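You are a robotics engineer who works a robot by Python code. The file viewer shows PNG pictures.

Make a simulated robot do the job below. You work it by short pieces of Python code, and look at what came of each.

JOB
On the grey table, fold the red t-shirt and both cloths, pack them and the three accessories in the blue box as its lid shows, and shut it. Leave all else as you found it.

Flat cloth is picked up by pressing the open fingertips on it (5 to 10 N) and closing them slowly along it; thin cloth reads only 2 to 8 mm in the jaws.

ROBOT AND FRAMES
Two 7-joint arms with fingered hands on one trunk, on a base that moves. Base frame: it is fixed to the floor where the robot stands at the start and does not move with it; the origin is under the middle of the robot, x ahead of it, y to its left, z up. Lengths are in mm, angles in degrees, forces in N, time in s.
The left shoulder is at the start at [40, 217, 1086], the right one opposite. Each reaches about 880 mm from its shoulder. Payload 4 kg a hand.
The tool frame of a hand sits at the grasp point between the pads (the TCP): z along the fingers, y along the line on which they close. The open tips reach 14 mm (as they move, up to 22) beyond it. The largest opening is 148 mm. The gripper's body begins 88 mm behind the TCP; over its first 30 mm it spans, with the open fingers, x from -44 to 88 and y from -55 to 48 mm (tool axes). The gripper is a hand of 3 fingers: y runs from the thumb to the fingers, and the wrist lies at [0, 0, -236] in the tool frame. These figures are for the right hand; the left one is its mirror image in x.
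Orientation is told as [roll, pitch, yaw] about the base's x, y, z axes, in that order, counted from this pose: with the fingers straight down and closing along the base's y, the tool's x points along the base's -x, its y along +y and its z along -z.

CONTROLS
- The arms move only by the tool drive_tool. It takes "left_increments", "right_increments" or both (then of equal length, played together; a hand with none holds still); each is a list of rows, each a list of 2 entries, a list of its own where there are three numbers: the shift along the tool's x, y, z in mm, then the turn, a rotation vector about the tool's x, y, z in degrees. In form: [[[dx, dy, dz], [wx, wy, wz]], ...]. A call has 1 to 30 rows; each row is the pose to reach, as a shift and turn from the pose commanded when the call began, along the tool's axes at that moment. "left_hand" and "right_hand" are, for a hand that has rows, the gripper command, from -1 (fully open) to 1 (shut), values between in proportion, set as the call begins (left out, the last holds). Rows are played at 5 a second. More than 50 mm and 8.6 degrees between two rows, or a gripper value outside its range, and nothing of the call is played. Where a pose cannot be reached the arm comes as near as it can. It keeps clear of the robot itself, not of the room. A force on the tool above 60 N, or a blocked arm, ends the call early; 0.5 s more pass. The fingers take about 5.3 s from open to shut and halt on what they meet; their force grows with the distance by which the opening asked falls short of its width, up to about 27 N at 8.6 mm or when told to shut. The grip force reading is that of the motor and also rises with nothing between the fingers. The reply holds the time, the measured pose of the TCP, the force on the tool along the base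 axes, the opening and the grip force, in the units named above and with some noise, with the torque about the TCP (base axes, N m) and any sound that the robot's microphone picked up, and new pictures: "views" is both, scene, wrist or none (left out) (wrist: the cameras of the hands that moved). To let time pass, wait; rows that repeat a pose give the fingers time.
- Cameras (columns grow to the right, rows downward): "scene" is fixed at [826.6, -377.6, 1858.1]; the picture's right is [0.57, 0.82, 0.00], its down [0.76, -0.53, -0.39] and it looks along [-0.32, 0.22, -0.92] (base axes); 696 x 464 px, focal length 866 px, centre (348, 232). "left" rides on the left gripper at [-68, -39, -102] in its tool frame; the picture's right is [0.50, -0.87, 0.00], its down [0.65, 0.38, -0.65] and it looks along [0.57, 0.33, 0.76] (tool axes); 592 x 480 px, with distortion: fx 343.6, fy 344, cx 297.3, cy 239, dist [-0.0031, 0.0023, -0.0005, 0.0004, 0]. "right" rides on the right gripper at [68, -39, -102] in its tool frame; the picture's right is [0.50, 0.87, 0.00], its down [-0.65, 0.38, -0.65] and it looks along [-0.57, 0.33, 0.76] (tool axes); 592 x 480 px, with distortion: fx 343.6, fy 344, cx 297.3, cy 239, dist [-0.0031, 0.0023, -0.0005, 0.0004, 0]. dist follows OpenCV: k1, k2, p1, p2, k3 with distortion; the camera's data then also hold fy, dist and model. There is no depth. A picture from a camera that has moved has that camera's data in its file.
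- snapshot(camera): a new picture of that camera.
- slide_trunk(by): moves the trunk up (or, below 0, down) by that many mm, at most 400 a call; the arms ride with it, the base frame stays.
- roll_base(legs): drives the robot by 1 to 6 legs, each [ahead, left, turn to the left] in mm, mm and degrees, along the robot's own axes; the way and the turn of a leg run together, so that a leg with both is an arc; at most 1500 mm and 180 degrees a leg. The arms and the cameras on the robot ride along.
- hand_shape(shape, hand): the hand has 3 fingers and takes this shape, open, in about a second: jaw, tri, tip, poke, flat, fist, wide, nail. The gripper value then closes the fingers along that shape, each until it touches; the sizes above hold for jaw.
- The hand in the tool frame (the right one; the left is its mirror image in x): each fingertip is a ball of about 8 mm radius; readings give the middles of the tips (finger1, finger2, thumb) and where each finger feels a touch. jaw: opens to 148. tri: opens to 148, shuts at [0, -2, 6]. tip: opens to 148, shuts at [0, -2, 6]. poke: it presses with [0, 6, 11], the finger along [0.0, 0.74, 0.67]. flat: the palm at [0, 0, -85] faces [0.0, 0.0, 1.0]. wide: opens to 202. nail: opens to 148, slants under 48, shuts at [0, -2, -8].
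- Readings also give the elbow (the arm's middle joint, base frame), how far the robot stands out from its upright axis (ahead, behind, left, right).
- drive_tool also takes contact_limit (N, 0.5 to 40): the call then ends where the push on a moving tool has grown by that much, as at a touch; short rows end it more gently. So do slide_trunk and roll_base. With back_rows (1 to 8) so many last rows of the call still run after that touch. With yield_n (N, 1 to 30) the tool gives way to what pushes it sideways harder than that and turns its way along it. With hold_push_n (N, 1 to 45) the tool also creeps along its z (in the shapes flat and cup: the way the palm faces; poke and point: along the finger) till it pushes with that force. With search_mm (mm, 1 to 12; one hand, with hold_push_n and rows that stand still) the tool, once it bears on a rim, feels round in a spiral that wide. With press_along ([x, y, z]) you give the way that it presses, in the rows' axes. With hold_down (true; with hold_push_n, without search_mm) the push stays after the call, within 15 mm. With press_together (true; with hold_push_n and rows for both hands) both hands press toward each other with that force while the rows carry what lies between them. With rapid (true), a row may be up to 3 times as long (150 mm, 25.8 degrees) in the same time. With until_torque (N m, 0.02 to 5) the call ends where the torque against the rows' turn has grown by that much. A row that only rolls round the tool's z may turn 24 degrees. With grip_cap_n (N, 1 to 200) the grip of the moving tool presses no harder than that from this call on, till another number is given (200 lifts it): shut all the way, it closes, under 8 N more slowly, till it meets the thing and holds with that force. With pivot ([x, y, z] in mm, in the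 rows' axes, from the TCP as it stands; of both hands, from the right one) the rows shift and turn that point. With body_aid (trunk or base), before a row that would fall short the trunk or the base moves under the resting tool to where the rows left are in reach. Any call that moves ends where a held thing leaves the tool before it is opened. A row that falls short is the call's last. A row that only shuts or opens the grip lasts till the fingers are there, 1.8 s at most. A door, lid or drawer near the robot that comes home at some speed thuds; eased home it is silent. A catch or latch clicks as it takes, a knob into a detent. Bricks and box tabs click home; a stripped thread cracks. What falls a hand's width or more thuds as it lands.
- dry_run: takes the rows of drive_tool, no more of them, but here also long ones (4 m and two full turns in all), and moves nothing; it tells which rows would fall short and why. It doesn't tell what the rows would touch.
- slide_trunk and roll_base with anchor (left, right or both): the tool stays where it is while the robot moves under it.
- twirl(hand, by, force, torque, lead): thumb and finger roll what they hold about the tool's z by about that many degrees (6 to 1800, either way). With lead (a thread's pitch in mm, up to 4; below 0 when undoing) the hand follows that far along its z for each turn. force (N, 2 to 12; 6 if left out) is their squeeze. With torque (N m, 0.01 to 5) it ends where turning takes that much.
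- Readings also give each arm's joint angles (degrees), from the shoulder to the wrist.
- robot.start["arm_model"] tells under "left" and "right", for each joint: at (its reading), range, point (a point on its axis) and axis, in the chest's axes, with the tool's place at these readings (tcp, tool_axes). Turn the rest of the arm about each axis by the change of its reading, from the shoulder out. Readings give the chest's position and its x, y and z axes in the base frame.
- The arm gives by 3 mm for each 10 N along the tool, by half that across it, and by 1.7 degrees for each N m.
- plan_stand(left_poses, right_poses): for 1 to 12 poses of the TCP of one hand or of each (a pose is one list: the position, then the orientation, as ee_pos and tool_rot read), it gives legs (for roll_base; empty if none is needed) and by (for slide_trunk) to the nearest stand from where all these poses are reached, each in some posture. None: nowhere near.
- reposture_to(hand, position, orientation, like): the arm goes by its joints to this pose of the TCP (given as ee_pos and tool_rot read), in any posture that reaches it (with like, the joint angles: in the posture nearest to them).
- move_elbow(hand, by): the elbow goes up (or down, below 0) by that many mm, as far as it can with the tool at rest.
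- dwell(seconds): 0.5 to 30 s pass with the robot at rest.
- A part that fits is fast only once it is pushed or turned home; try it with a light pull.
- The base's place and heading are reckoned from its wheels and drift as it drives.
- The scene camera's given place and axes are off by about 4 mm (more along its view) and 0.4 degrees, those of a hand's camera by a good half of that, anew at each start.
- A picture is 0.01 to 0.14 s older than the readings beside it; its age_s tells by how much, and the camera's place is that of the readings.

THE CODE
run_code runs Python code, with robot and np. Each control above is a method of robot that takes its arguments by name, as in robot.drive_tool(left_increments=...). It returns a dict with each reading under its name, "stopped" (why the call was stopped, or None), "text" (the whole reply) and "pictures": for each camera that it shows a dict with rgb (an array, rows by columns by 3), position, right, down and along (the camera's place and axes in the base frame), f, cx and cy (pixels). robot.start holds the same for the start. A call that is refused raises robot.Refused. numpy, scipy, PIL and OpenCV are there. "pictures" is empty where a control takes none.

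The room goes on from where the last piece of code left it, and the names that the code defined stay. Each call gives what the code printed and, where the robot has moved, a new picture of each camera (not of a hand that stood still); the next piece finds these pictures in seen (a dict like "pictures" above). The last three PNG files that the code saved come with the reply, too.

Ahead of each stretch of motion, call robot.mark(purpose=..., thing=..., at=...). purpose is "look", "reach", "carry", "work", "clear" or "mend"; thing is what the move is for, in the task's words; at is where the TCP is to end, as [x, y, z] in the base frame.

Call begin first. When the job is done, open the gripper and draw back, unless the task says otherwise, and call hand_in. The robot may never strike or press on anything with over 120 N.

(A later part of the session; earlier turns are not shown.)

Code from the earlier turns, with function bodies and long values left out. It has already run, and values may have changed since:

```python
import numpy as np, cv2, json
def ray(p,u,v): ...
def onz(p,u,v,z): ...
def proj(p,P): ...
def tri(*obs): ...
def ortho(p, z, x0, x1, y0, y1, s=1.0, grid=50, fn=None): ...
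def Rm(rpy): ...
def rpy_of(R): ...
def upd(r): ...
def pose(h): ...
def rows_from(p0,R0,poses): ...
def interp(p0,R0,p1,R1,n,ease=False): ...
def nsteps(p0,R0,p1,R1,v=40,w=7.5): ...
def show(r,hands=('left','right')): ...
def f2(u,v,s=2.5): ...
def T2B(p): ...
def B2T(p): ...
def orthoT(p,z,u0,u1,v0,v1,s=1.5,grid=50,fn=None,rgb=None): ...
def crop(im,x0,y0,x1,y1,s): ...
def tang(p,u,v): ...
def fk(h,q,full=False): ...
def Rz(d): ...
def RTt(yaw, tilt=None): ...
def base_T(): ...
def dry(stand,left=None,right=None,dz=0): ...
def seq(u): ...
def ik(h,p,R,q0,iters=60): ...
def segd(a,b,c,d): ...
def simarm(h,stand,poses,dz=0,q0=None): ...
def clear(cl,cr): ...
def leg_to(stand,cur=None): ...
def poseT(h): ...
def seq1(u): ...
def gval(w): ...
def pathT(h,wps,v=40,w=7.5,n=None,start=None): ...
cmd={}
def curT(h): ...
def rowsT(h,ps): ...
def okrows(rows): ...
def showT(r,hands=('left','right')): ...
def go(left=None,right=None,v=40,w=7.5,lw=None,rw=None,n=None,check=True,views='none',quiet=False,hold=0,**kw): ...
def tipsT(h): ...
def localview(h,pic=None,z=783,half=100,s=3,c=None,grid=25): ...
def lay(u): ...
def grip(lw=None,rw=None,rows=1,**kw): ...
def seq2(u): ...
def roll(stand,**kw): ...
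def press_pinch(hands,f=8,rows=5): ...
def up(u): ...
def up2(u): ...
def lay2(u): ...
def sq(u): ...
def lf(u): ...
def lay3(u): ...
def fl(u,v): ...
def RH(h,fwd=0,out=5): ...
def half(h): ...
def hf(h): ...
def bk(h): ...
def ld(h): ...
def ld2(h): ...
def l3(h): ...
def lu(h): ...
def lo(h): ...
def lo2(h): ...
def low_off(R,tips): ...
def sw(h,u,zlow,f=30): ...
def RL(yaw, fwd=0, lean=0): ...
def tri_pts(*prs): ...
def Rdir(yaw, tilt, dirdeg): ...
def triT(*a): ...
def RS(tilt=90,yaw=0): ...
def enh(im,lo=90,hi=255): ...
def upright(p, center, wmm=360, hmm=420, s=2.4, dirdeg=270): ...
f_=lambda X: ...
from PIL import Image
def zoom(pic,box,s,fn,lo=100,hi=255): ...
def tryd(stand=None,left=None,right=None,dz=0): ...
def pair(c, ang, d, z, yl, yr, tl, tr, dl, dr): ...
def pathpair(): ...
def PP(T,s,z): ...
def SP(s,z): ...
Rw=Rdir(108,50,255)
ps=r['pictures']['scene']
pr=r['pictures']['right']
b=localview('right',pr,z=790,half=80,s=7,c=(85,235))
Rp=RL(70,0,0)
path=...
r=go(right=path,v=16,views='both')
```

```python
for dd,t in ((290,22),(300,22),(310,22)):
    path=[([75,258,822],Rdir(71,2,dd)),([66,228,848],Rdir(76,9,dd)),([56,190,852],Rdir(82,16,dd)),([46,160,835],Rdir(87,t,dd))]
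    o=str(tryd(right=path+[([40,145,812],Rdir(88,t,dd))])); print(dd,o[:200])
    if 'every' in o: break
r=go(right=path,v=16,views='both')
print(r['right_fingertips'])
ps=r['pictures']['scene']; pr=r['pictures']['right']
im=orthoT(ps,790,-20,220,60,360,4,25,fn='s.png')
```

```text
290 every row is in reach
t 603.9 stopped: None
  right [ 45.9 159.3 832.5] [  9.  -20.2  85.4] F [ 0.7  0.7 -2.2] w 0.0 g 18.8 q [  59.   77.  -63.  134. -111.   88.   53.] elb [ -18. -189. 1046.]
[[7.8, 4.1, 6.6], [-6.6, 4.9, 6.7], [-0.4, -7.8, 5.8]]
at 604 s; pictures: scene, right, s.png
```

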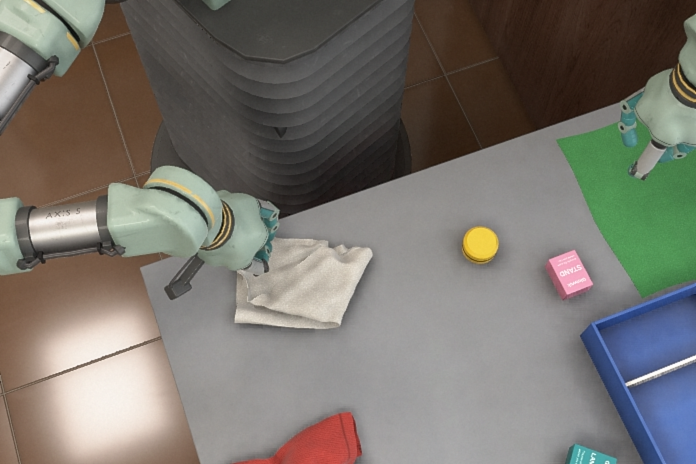

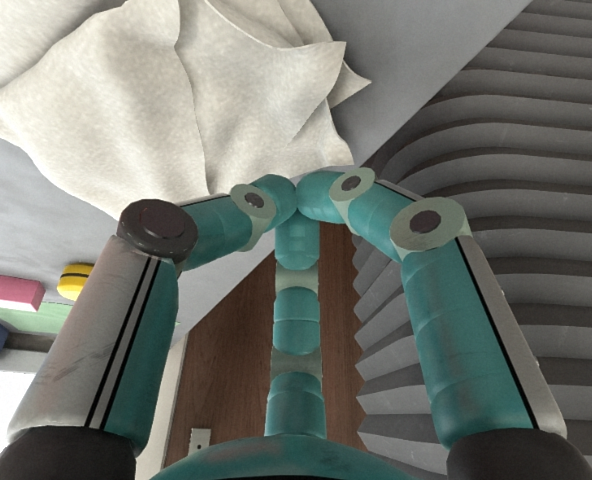

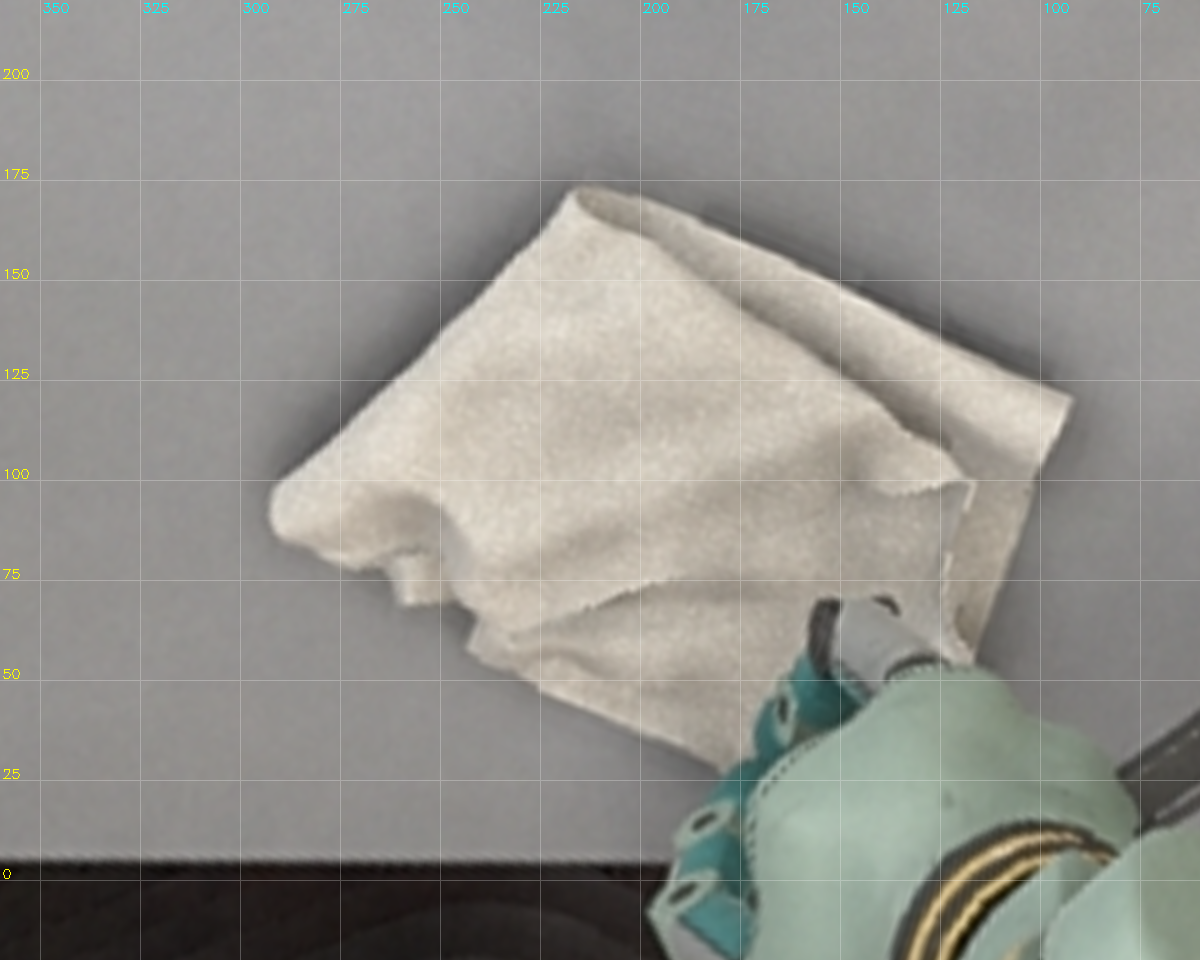

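```python
robot.mark(purpose='mend', thing='white cloth', at=T2B([84,262,797]).tolist())
Rp=Rdir(70,6,160)
r=go(right=[([60,205,850],Rdir(78,8,280)),([80,258,835],Rp)],rw=42,v=22,views='wrist')
pr=r['pictures']['right']
b=localview('right',pr,z=790,half=70,s=8,c=(90,250)); Image.fromarray(enh(b,60,255)).save('o.png')
print(tipsT('right'))
```

```text
t 605.7 stopped: None
  right [ 79.8 257.9 833.3] [-6.3  0.1 70.1] F [ 1.2 -0.1 -2.2] w 43.2 g 0.1 q [  79.   43.  -80.  130. -145.  126.   83.] elb [ 107.   -7. 1039.]
[array([ 58. , 239.1, 825.5]), array([ 75.8, 286.1, 825.6]), array([108.7, 247.5, 829.9])]
at 606 s; pictures: scene, right, o.png
```

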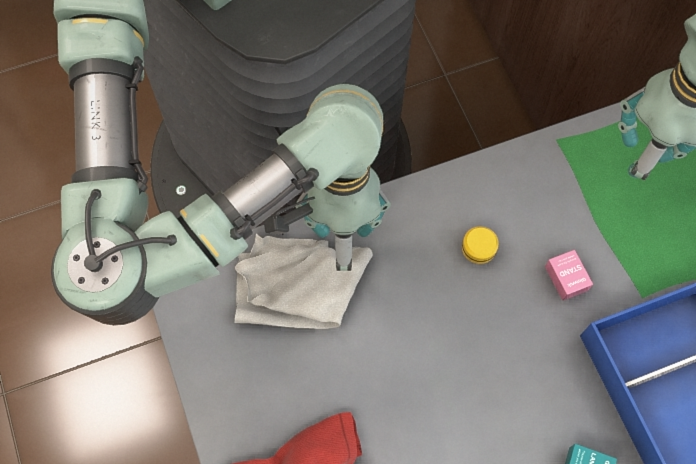

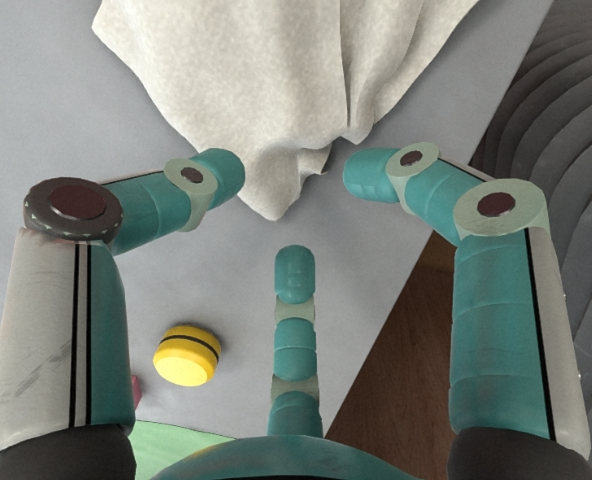

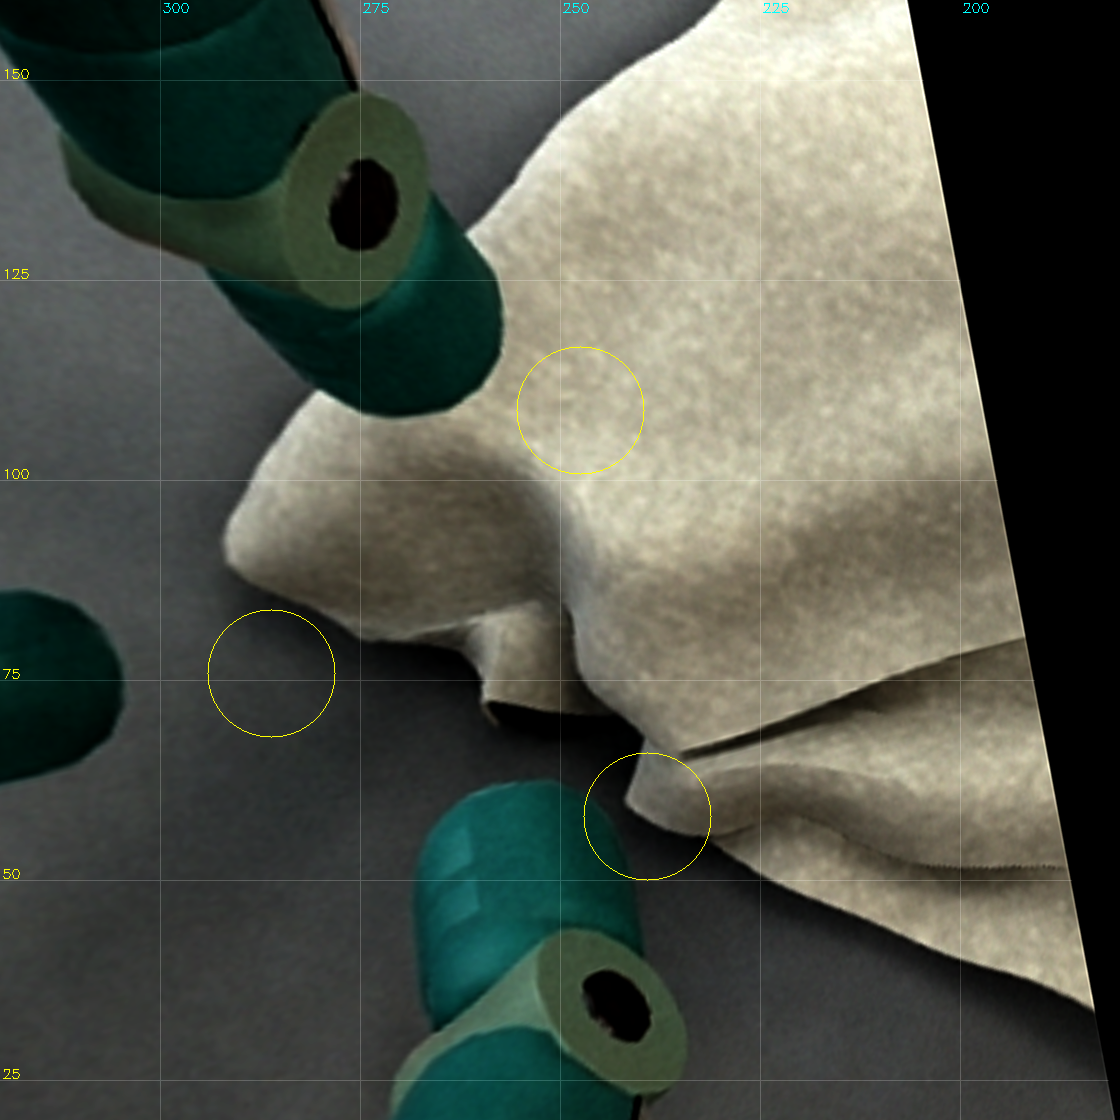

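```python
Rp=Rdir(72,6,160)
r=go(right=[([80,268,812],Rp),([80,268,804],Rp)],v=14,quiet=True)
r=press_pinch(['right'],f=8,rows=4)
r=go(right=[([78,260,828],Rdir(72,2,200))],v=14,views='wrist')
print(r['right_fingertips'])
```

```text
t 607.7 stopped: None
  right [ 80.3 268.  796.2] [-6.1 -0.1 72.2] F [-0.5  1.  10.4] w 44.0 g 0.0 q [  74.   42.  -82.  128. -148.  121.   82.] elb [ 105.   -0. 1016.]
t 610.8 stopped: None
  right [ 80.9 267.4 796.3] [-6.3  0.1 72.1] F [ 1.2 -0.6  7.1] w 0.0 g 27.0 q [  75.   41.  -83.  128. -148.  122.   82.] elb [ 104.    1. 1016.]
[[[8.1, 5.8, 6.5], [-7.3, 3.5, 5.9], [0.2, -6.9, 5.0]]]
t 611.9 stopped: None
  right [ 78.  260.1 824.5] [-1.6 -1.2 72.1] F [ 1.3 -0.1 -2.5] w 0.0 g 26.7 q [  76.   45.  -77.  128. -141.  121.   80.] elb [ 101.  -19. 1027.]
[[7.3, 5.9, 6.3], [-7.3, 3.5, 5.9], [0.2, -6.9, 5.0]]
at 612 s; pictures: scene, right
```

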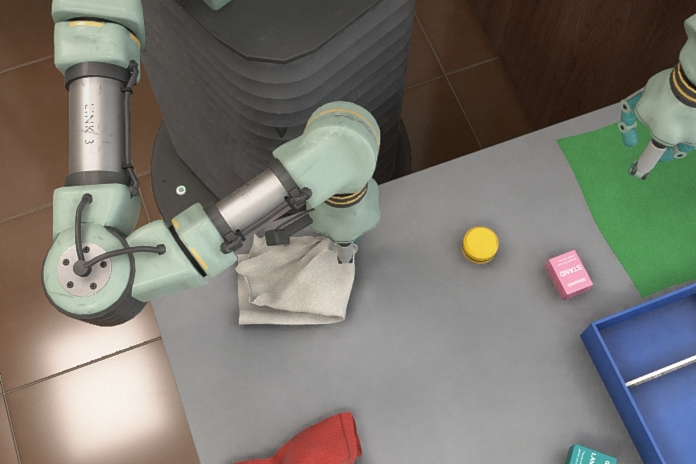

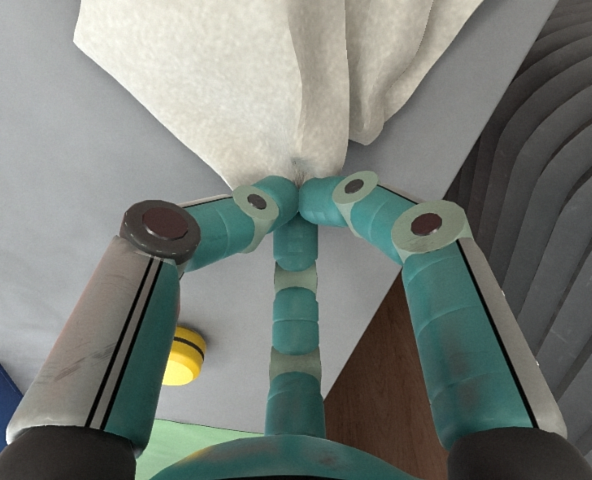

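```python
robot.mark(purpose='work', thing='white cloth', at=T2B([48,160,815]).tolist())
path=[([68,232,848],Rdir(76,8,290)),([57,198,850],Rdir(82,16,290)),([50,176,838],Rdir(86,21,290))]
r=go(right=path,v=14,views='both')
print(r['right_fingertips'])
ps=r['pictures']['scene']; pr=r['pictures']['right']
im=orthoT(ps,790,-20,220,60,360,4,25,fn='s.png')
```

```text
t 614.0 stopped: None
  right [ 50.6 175.8 834.8] [  9.2 -19.1  84.1] F [ 1.4 -0.3 -2.4] w 0.0 g 26.5 q [  58.   72.  -60.  134. -114.   93.   56.] elb [   1. -172. 1032.]
[[7.3, 5.9, 6.3], [-7.0, 5.4, 6.2], [0.2, -6.9, 5.0]]
at 614 s; pictures: scene, right, s.png
```

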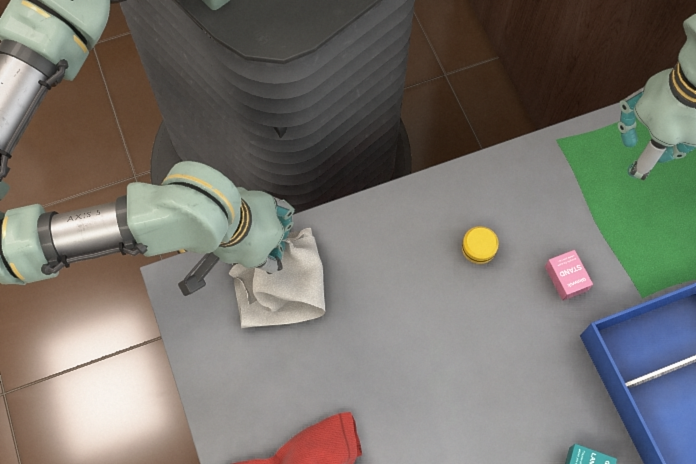

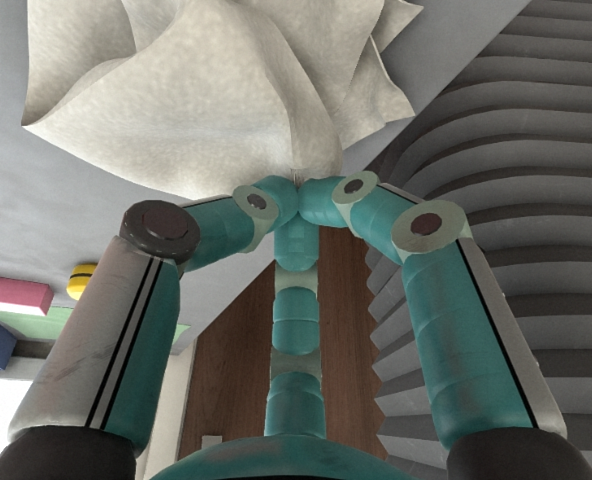

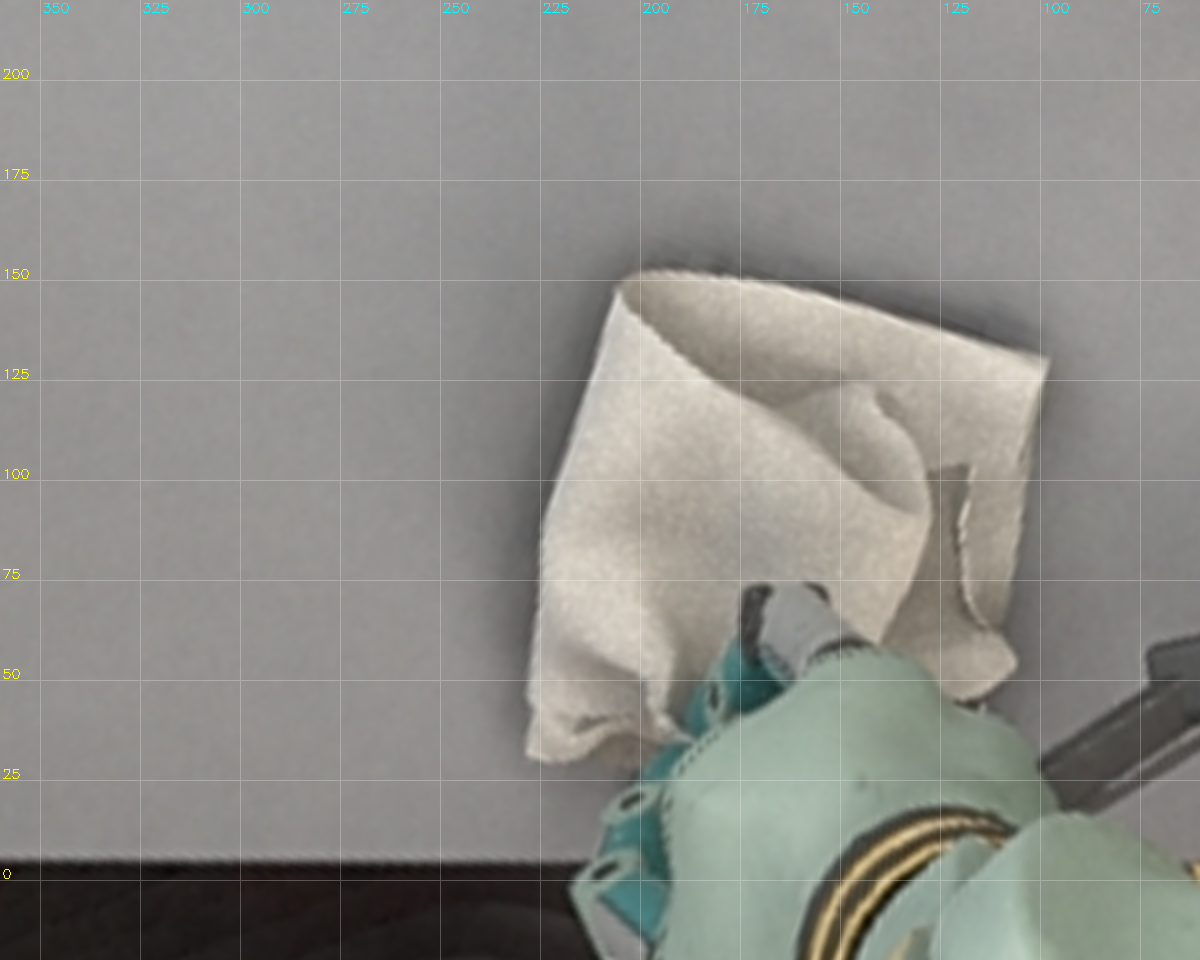

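```python
Rq=Rdir(84,21,290)
r=go(right=[([52,162,822],Rq),([52,155,812],Rq)],v=10,quiet=True)
robot.mark(purpose='clear', thing='white cloth', at=T2B([70,130,890]).tolist())
r=grip(rw=48,rows=2)
r=go(right=[([55,148,840],Rq),([90,100,900],Rdir(84,18,280))],v=25,views='both')
ps=r['pictures']['scene']; pr=r['pictures']['right']
im=orthoT(ps,792,-20,200,50,290,5,25,fn='s.png')
im=orthoT(pr,792,-20,200,50,290,5,25,fn='o.png')
```

```text
t 617.0 stopped: None
  right [ 52.  154.5 808.4] [  9.6 -18.8  82.3] F [ 0.8  0.2 -2.6] w 44.8 g 0.0 q [  53.   76.  -61.  133. -114.   87.   55.] elb [ -19. -188. 1035.]
t 618.9 stopped: None
  right [ 90.8 100.3 899.6] [  5.3 -17.4  83. ] F [ 0.5  0.3 -2.8] w 47.0 g 0.0 q [  64.   83.  -54.  127. -108.  102.   40.] elb [ -41. -209. 1076.]
at 619 s; pictures: scene, right, s.png, o.png
```

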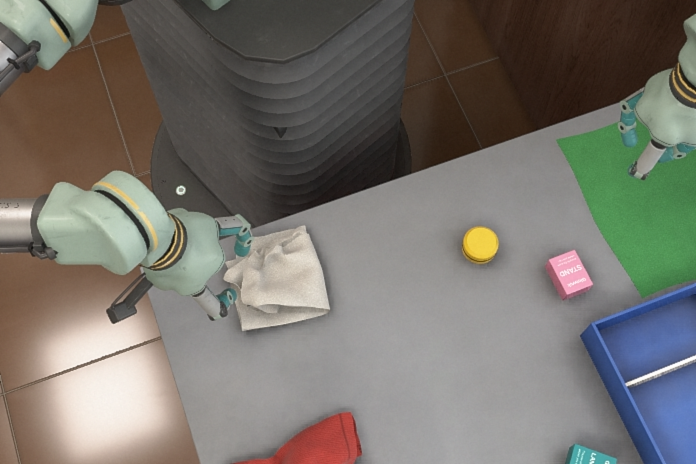

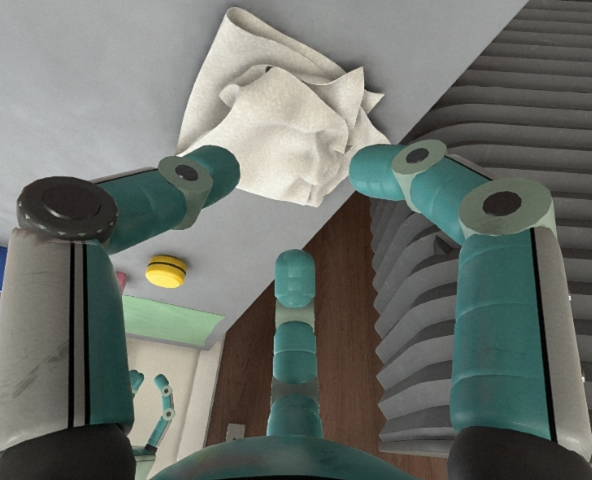

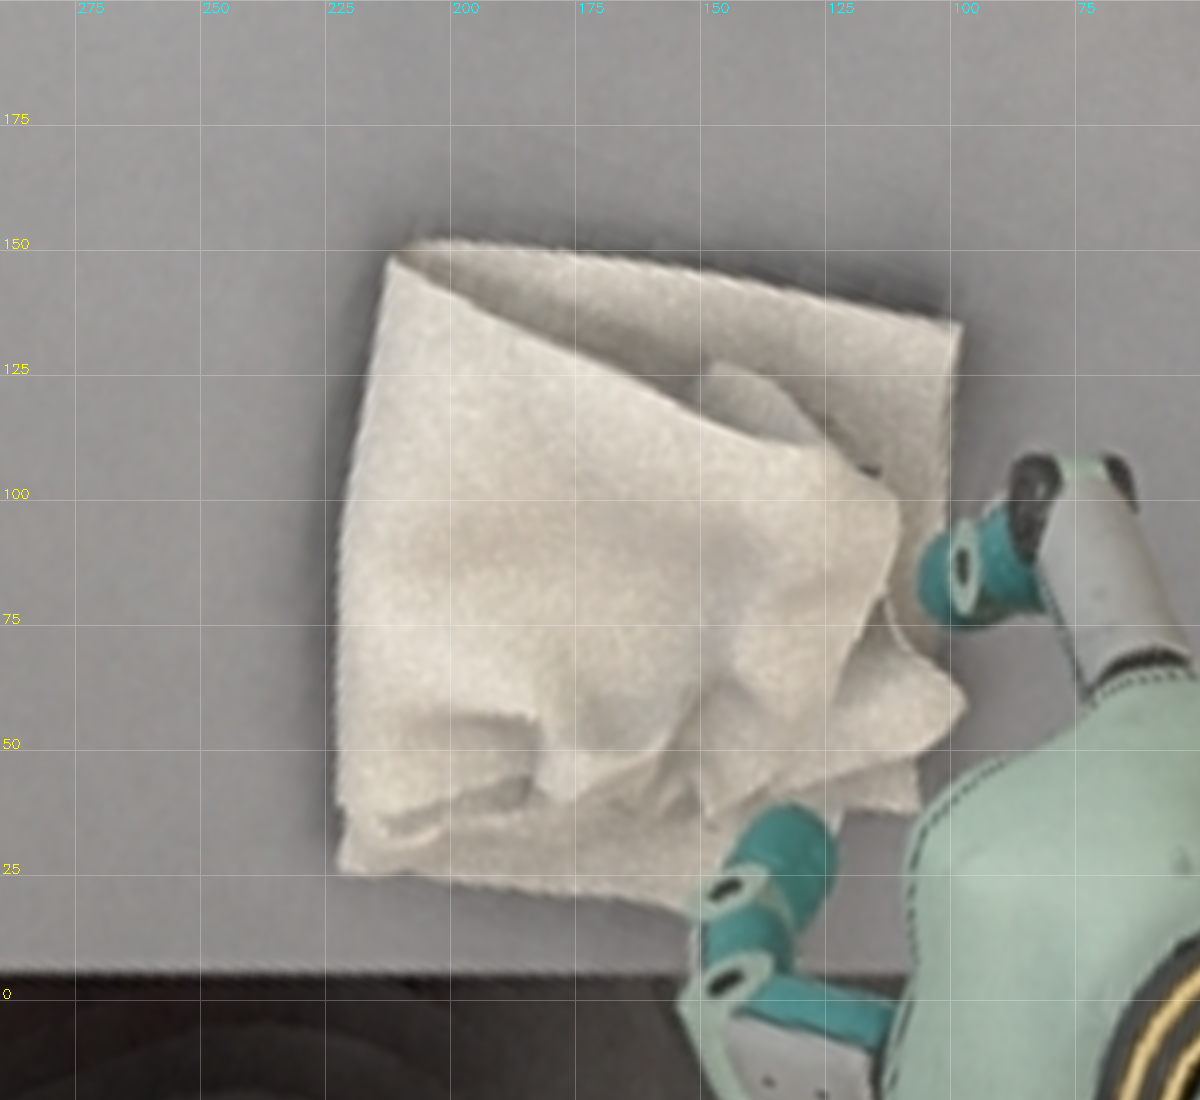

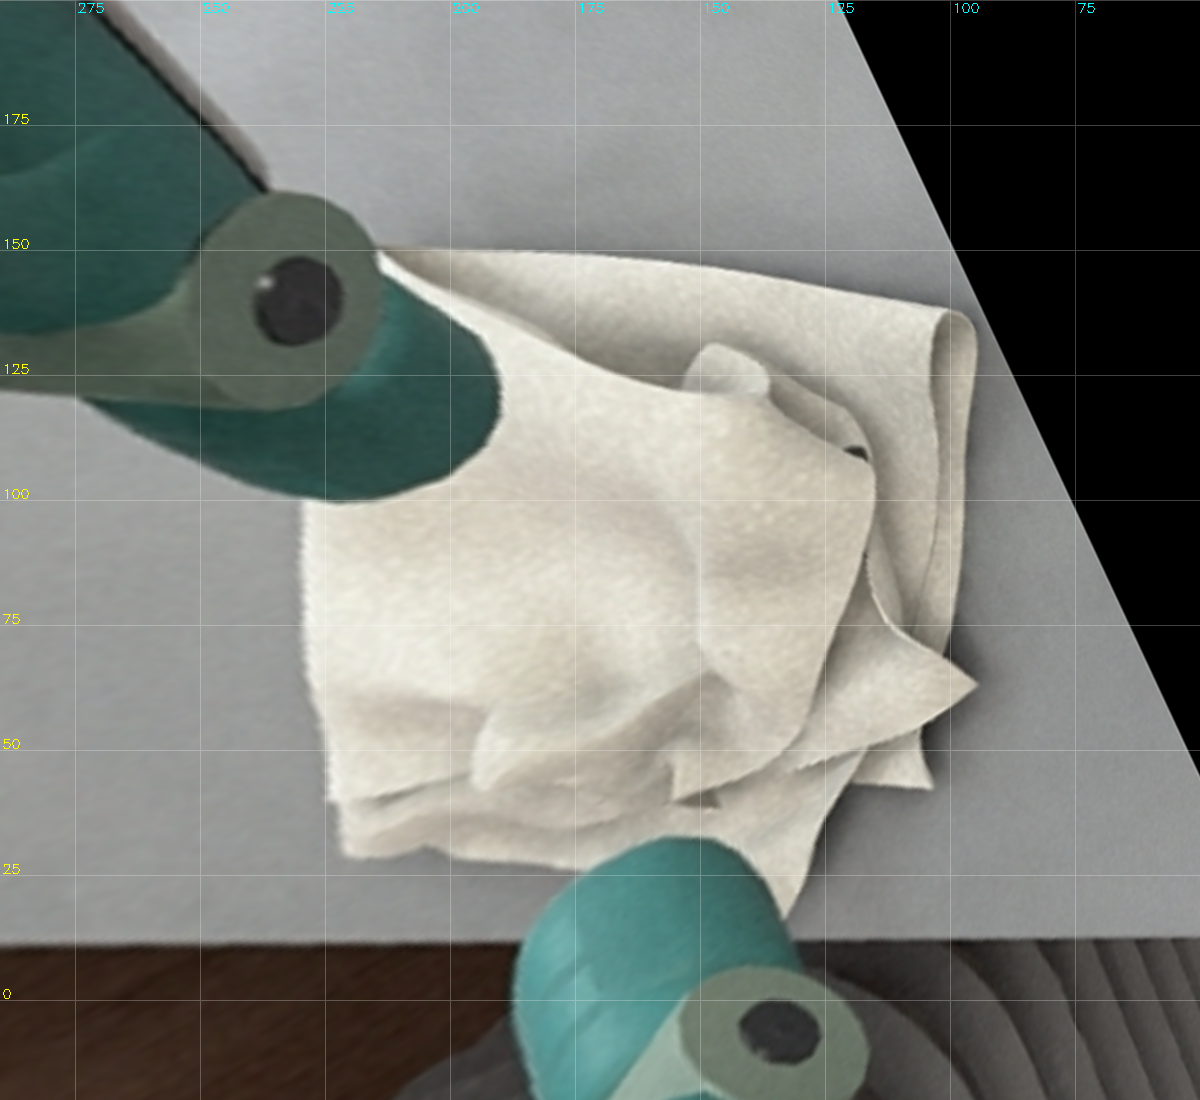

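```python
robot.mark(purpose='reach', thing='green cloth', at=T2B([154,841,830]).tolist())
r=roll((-325,335,24))
cmd.pop('left',None); cmd.pop('right',None)
print(poseT('left')[0],poseT('right')[0])
GLp=RL(0,0,0); GRp=RL(60,0,0)
L=[([152,770,885],RL(22,0,0)),([153,815,865],RL(8,0,0)),([154,835,850],GLp)]
R=[([140,330,900],RL(75,0,-8)),([150,520,885],RL(64,0,-3)),([154,596,850],GRp)]
print(str(tryd(left=L+[([154,845,797],GLp)],right=R+[([154,600,797],GRp)]))[:500])
o=simarm('left',tuple(base_T()),L+[([154,845,797],GLp)]); print([tuple(np.round(pts[1][:2]).astype(int).tolist()) for q,err,pts in o])
```

```text
t 620.9 stopped: None
  left [151.3 709.1 900. ] [-2.2  1.9 41.9] F [ 0.9  0.3 -0.8] w 32.1 g 0.1 q [ 110.   22. -120.   74.  -88.   88.  -54.] elb [-118.  788. 1199.]
  right [131.  168.3 899.4] [  5.3 -17.4  85.1] F [ 0.2  0.4 -3.4] w 47.0 g 0.0 q [  64.   83.  -54.  127. -108.  102.   40.] elb [  11. -145. 1076.]
base [-322.2  337.7   23.9]
[151.3 709.1 900. ] [131.  168.3 899.4]
every row is in reach
[(-118, 802), (-119, 810), (-117, 811), (-111, 811)]
at 621 s; pictures: scene, right, left
```

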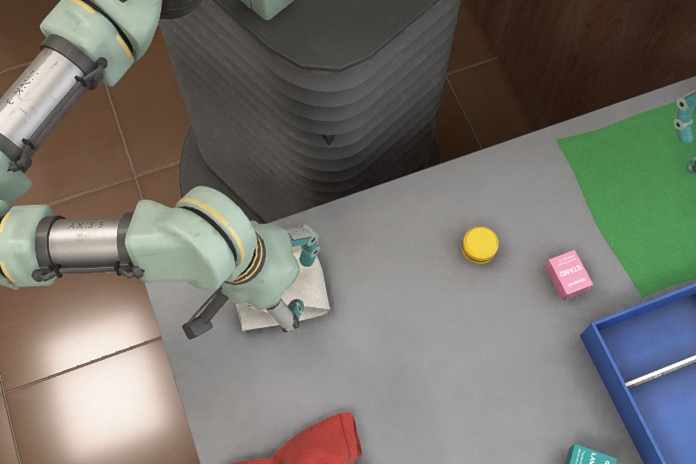

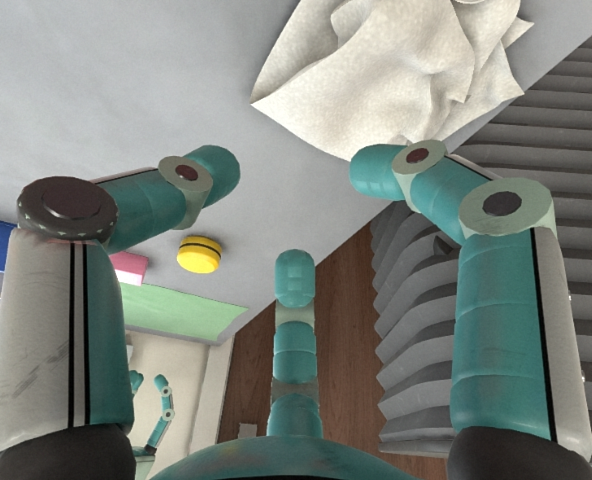

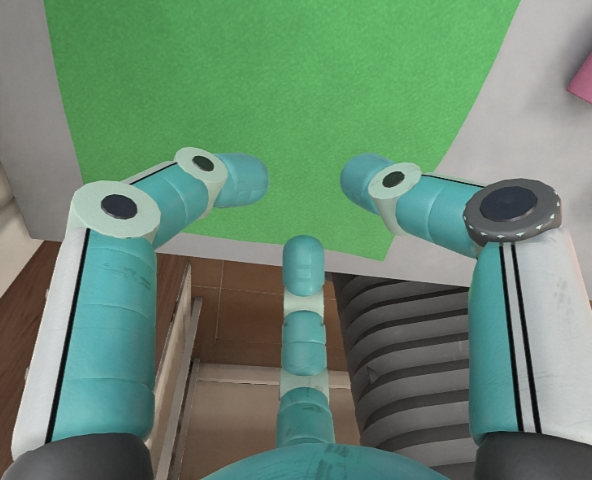

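```python
pl0=r['pictures']['left'] if 'left' in r['pictures'] else robot.snapshot(camera='left')['pictures']['left']
r=go(left=L,right=R,lw=40,rw=40,v=45,views='both')
ps=r['pictures']['scene']; pr=r['pictures']['right']; pl=r['pictures']['left']
a=orthoT(pl0,782,-20,320,560,920,2.2,25); b=orthoT(pl,782,-20,320,700,920,2.2,25); c=orthoT(pr,782,-20,320,500,760,2.2,25)
Image.fromarray(np.hstack([a,b,c])).save('o.png')
```

```text
t 623.8 stopped: None
  left [153.6 836.7 849.7] [-0.2  0.2  0. ] F [ 0.4  0.4 -1. ] w 40.0 g 0.0 q [ 103.   25. -124.   57.  -89.   88. -116.] elb [-122.  808. 1153.]
  right [153.2 597.6 849.3] [-0.1  0.  60.1] F [ 0.6  0.2 -2.2] w 38.6 g 0.1 q [  84.    2.  -80.   71. -141.  120.   81.] elb [ 127.  318. 1057.]
at 624 s; pictures: scene, right, left, o.png
```

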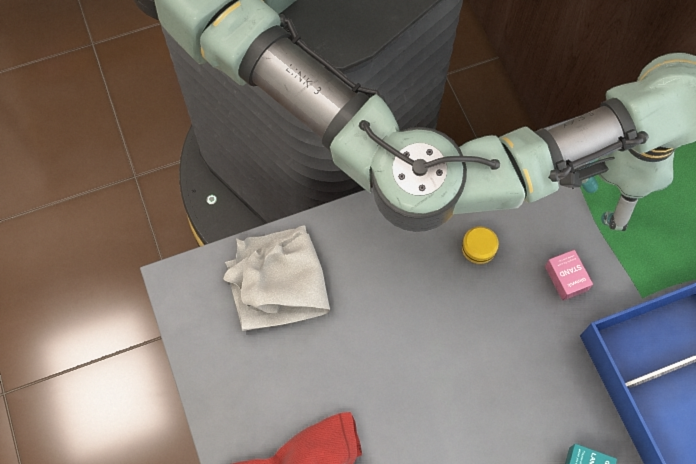

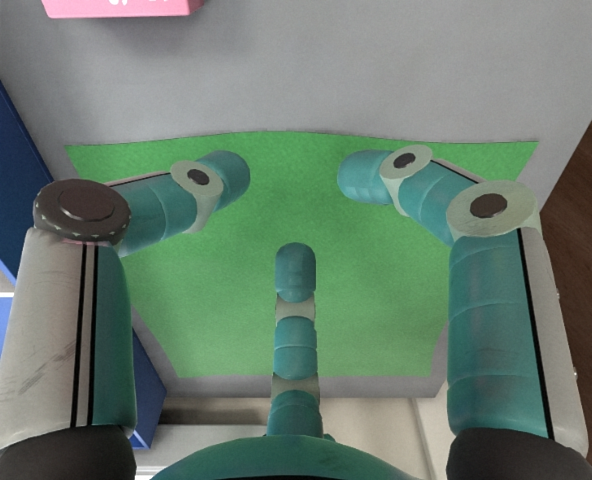

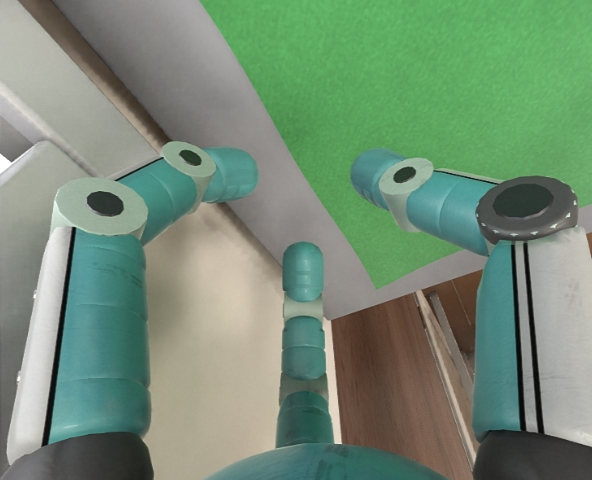

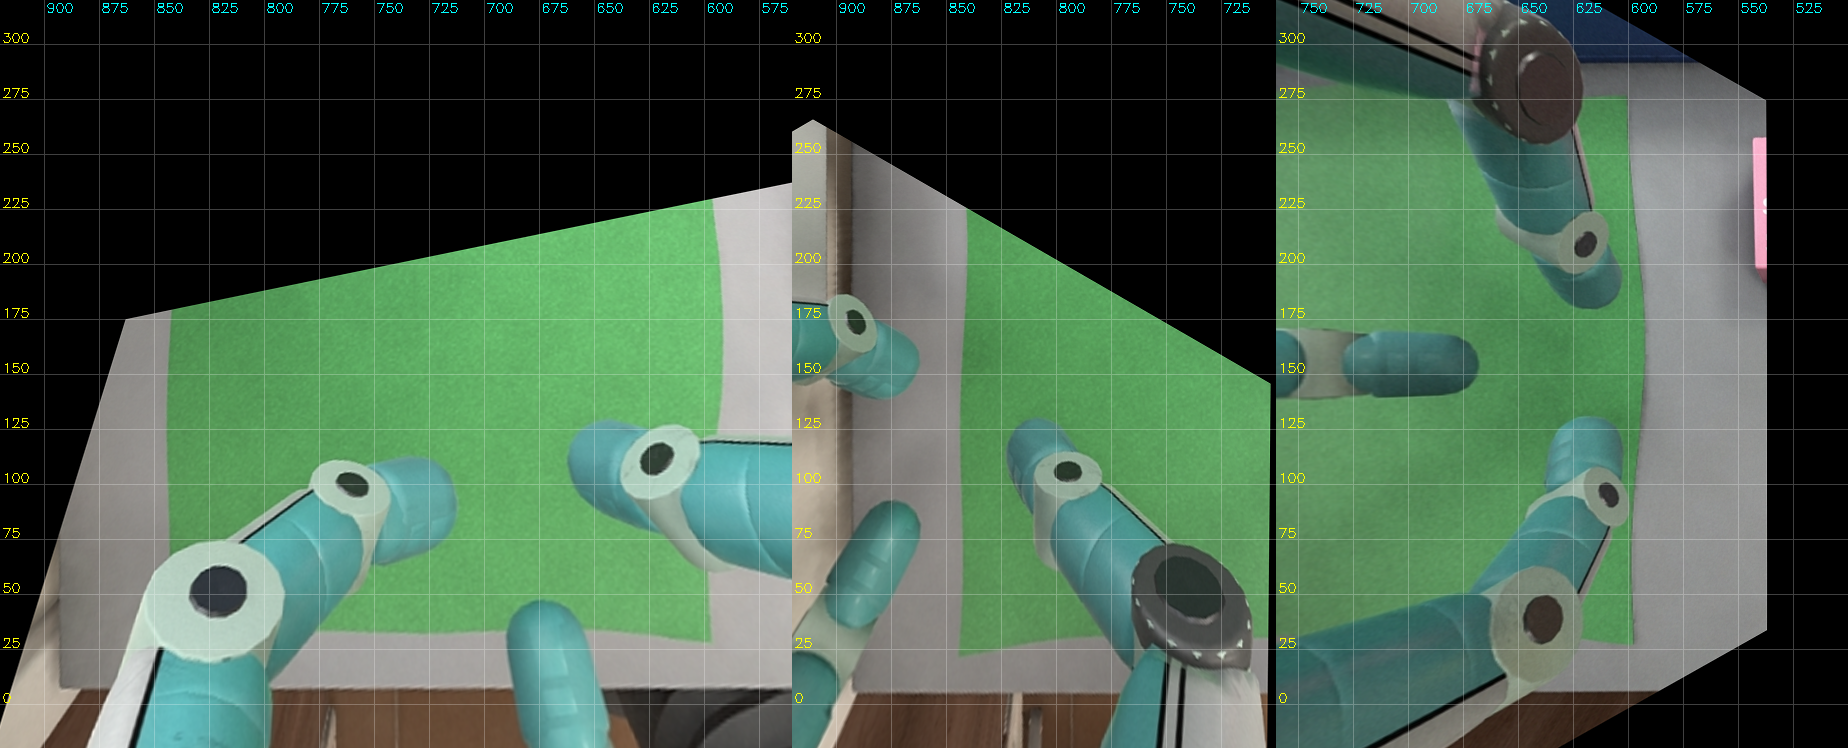

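```python
print(B2T(onz(pr,178,376,782)),B2T(onz(pr,431,375,782)))
r=go(left=[([147,837,815],GLp),([147,837,802],GLp)],right=[([152,599,815],GRp),([152,599,802],GRp)],v=20,quiet=True)
robot.mark(purpose='work', thing='green cloth', at=T2B([150,715,950]).tolist())
def tool_shift(h,dT):
    R=cmd[h][1] if h in cmd else None
    return R
r=go(left=[([147,837,802],GLp)],right=[([152,599,802],GRp)],hold=1,hold_push_n=6,check=False)
print(poseT('left')[0],poseT('right')[0])
```

```text
[271.1 845.4 782. ] [ 20.4 842.2 782. ]
t 626.7 stopped: None
  left [146.5 839.  795.8] [-0.2  0.2  0.1] F [-0.   0.2  0.5] w 40.0 g 0.1 q [  98.   26. -124.   58.  -90.   82. -112.] elb [-122.  814. 1122.]
  right [151.5 599.  795.5] [-0.1  0.1 60.1] F [ 0.9  0.1 -1.1] w 38.6 g 0.2 q [  78.    2.  -81.   70. -142.  115.   82.] elb [ 121.  318. 1022.]
[146.5 839.  795.8] [151.5 599.  795.5]
at 627 s; pictures: scene, right, left
```

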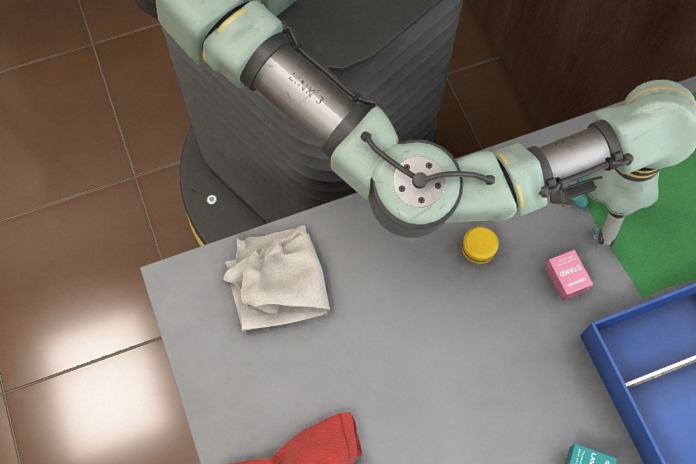

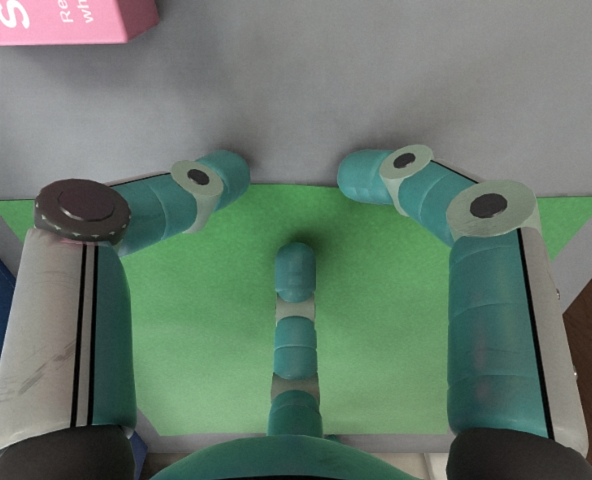

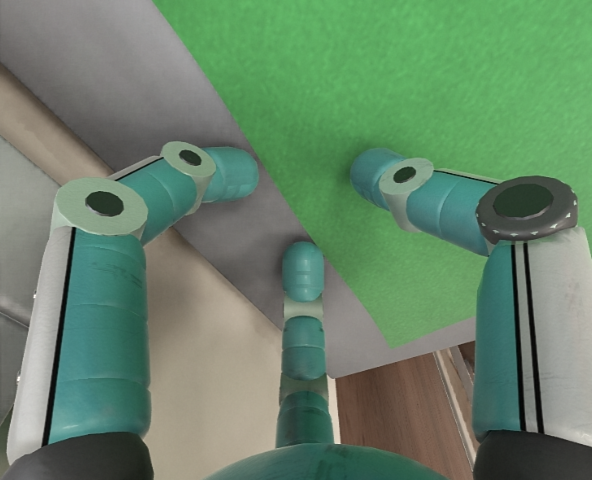

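```python
def press_move(moves,f=6,pre=2,n=3,**kw):
    a={}
    for h,d in moves.items():
        R=poseT(h)[1]; t=R.T@np.array(d,float)
        a[h+'_increments']=[[[0,0,0],[0,0,0]]]*pre+[[(t*(i+1)/n).tolist(),[0,0,0]] for i in range(n)]
    r=robot.drive_tool(hold_push_n=f,**a,**kw)
    upd(r)
    for h in moves: cmd.pop(h,None)
    showT(r)
    return r
r=press_move({'left':[0,-22,0],'right':[0,20,0]},f=6,pre=3,n=3)
r=press_pinch(['left','right'],f=6,rows=4)
r=go(left=[([147,815,835],GLp)],right=[([152,621,835],GRp)],v=18,views='both')
print(r['left_fingertips'],r['right_fingertips'])
```

```text
t 628.5 stopped: None
  left [146.9 818.2 795.5] [-0.1 -0.1  0.2] F [-0.5  3.   5.5] w 39.4 g 0.0 q [  99.   26. -123.   62.  -91.   81. -108.] elb [-121.  812. 1125.]
  right [151.9 618.6 794.8] [ 0.   0.  60.1] F [ 1.6 -3.   7.5] w 40.5 g 0.1 q [  79.   -2.  -81.   63. -142.  114.   80.] elb [ 110.  340. 1025.]
t 629.6 stopped: None
  left [146.5 817.2 795.7] [-0.2  0.1  0.2] F [-0.8  2.3  6.3] w 39.4 g 0.0 q [  99.   26. -123.   61.  -91.   81. -108.] elb [-120.  811. 1125.]
  right [151.7 619.  795.2] [ 0.  -0.1 60.1] F [ 1.5 -2.4  6.9] w 40.5 g 0.0 q [  79.   -2.  -81.   63. -142.  114.   80.] elb [ 110.  340. 1025.]
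t 632.5 stopped: None
  left [146.4 816.8 796.5] [-0.2  0.   0.2] F [-0.7  0.4  5.9] w 0.0 g 27.1 q [  99.   26. -123.   62.  -91.   81. -108.] elb [-122.  812. 1126.]
  right [151.5 620.1 796. ] [-0.1 -0.2 60.1] F [ 1.  -0.8  4.7] w 0.0 g 26.6 q [  79.   -2.  -81.   63. -142.  114.   81.] elb [ 110.  341. 1026.]
[[[-5.0, 4.1, 7.1], [4.5, 4.7, 6.0], [-0.4, -4.5, 6.1]], [[9.4, 5.4, 7.2], [-8.4, 6.2, 6.8], [-0.1, -4.5, 7.0]]]
t 633.7 stopped: None
  left [147.2 815.1 832.2] [ 0.2  0.1 -0.4] F [ 0.3 -0.1 -1.1] w 0.0 g 12.3 q [ 103.   26. -124.   64.  -91.   84. -108.] elb [-126.  812. 1150.]
  right [152.6 620.6 831.3] [-0.1  0.1 60.1] F [ 1.7  0.4 -2.5] w 0.0 g 27.0 q [  83.   -2.  -81.   64. -140.  117.   80.] elb [ 114.  341. 1051.]
[[-5.4, 2.9, 7.0], [5.1, 3.5, 6.8], [0.0, -5.6, 5.3]] [[9.4, 5.4, 7.2], [-8.4, 6.2, 6.8], [-0.1, -4.5, 7.0]]
at 634 s; pictures: scene, right, left
```

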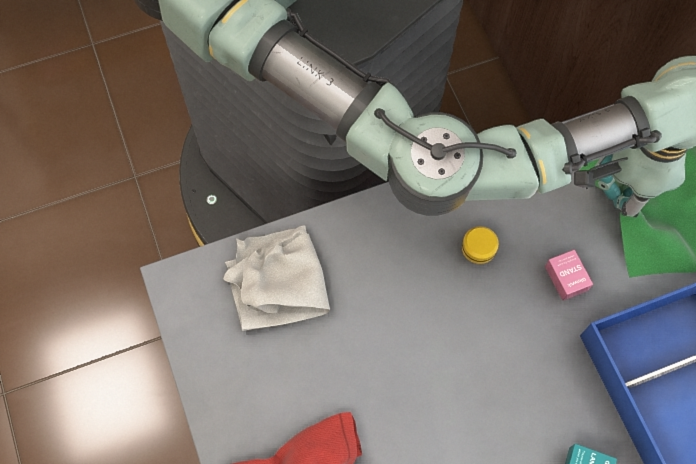

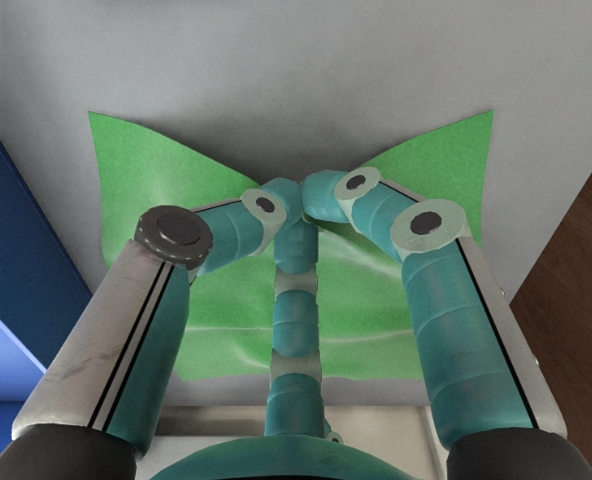

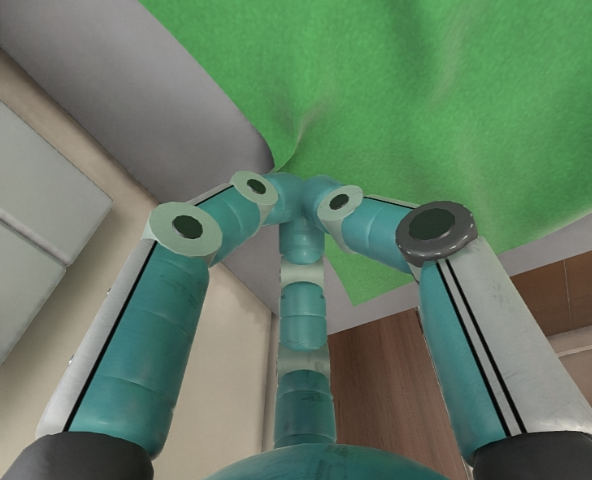

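```python
robot.mark(purpose='mend', thing='green cloth', at=T2B([147,812,797]).tolist())
r=go(left=[([147,812,826],GLp)],right=[([152,628,818],GRp)],lw=46,v=8,hold=2,views='wrist')
pl=r['pictures']['left']
b=localview('left',pl,z=784,half=100,s=5); Image.fromarray(b).save('o.png')
```

```text
t 635.1 stopped: None
  left [147.  812.  823.2] [ 0.2  0.1 -0.4] F [ 0.1 -0.1 -0.7] w 48.3 g 0.0 q [ 102.   26. -123.   64.  -91.   83. -107.] elb [-125.  812. 1145.]
  right [152.7 627.4 814.2] [-0.2  0.1 60.1] F [ 1.4  0.3 -1.5] w 0.0 g 26.8 q [  81.   -4.  -81.   62. -140.  115.   80.] elb [ 108.  348. 1041.]
at 635 s; pictures: scene, right, left, o.png
```

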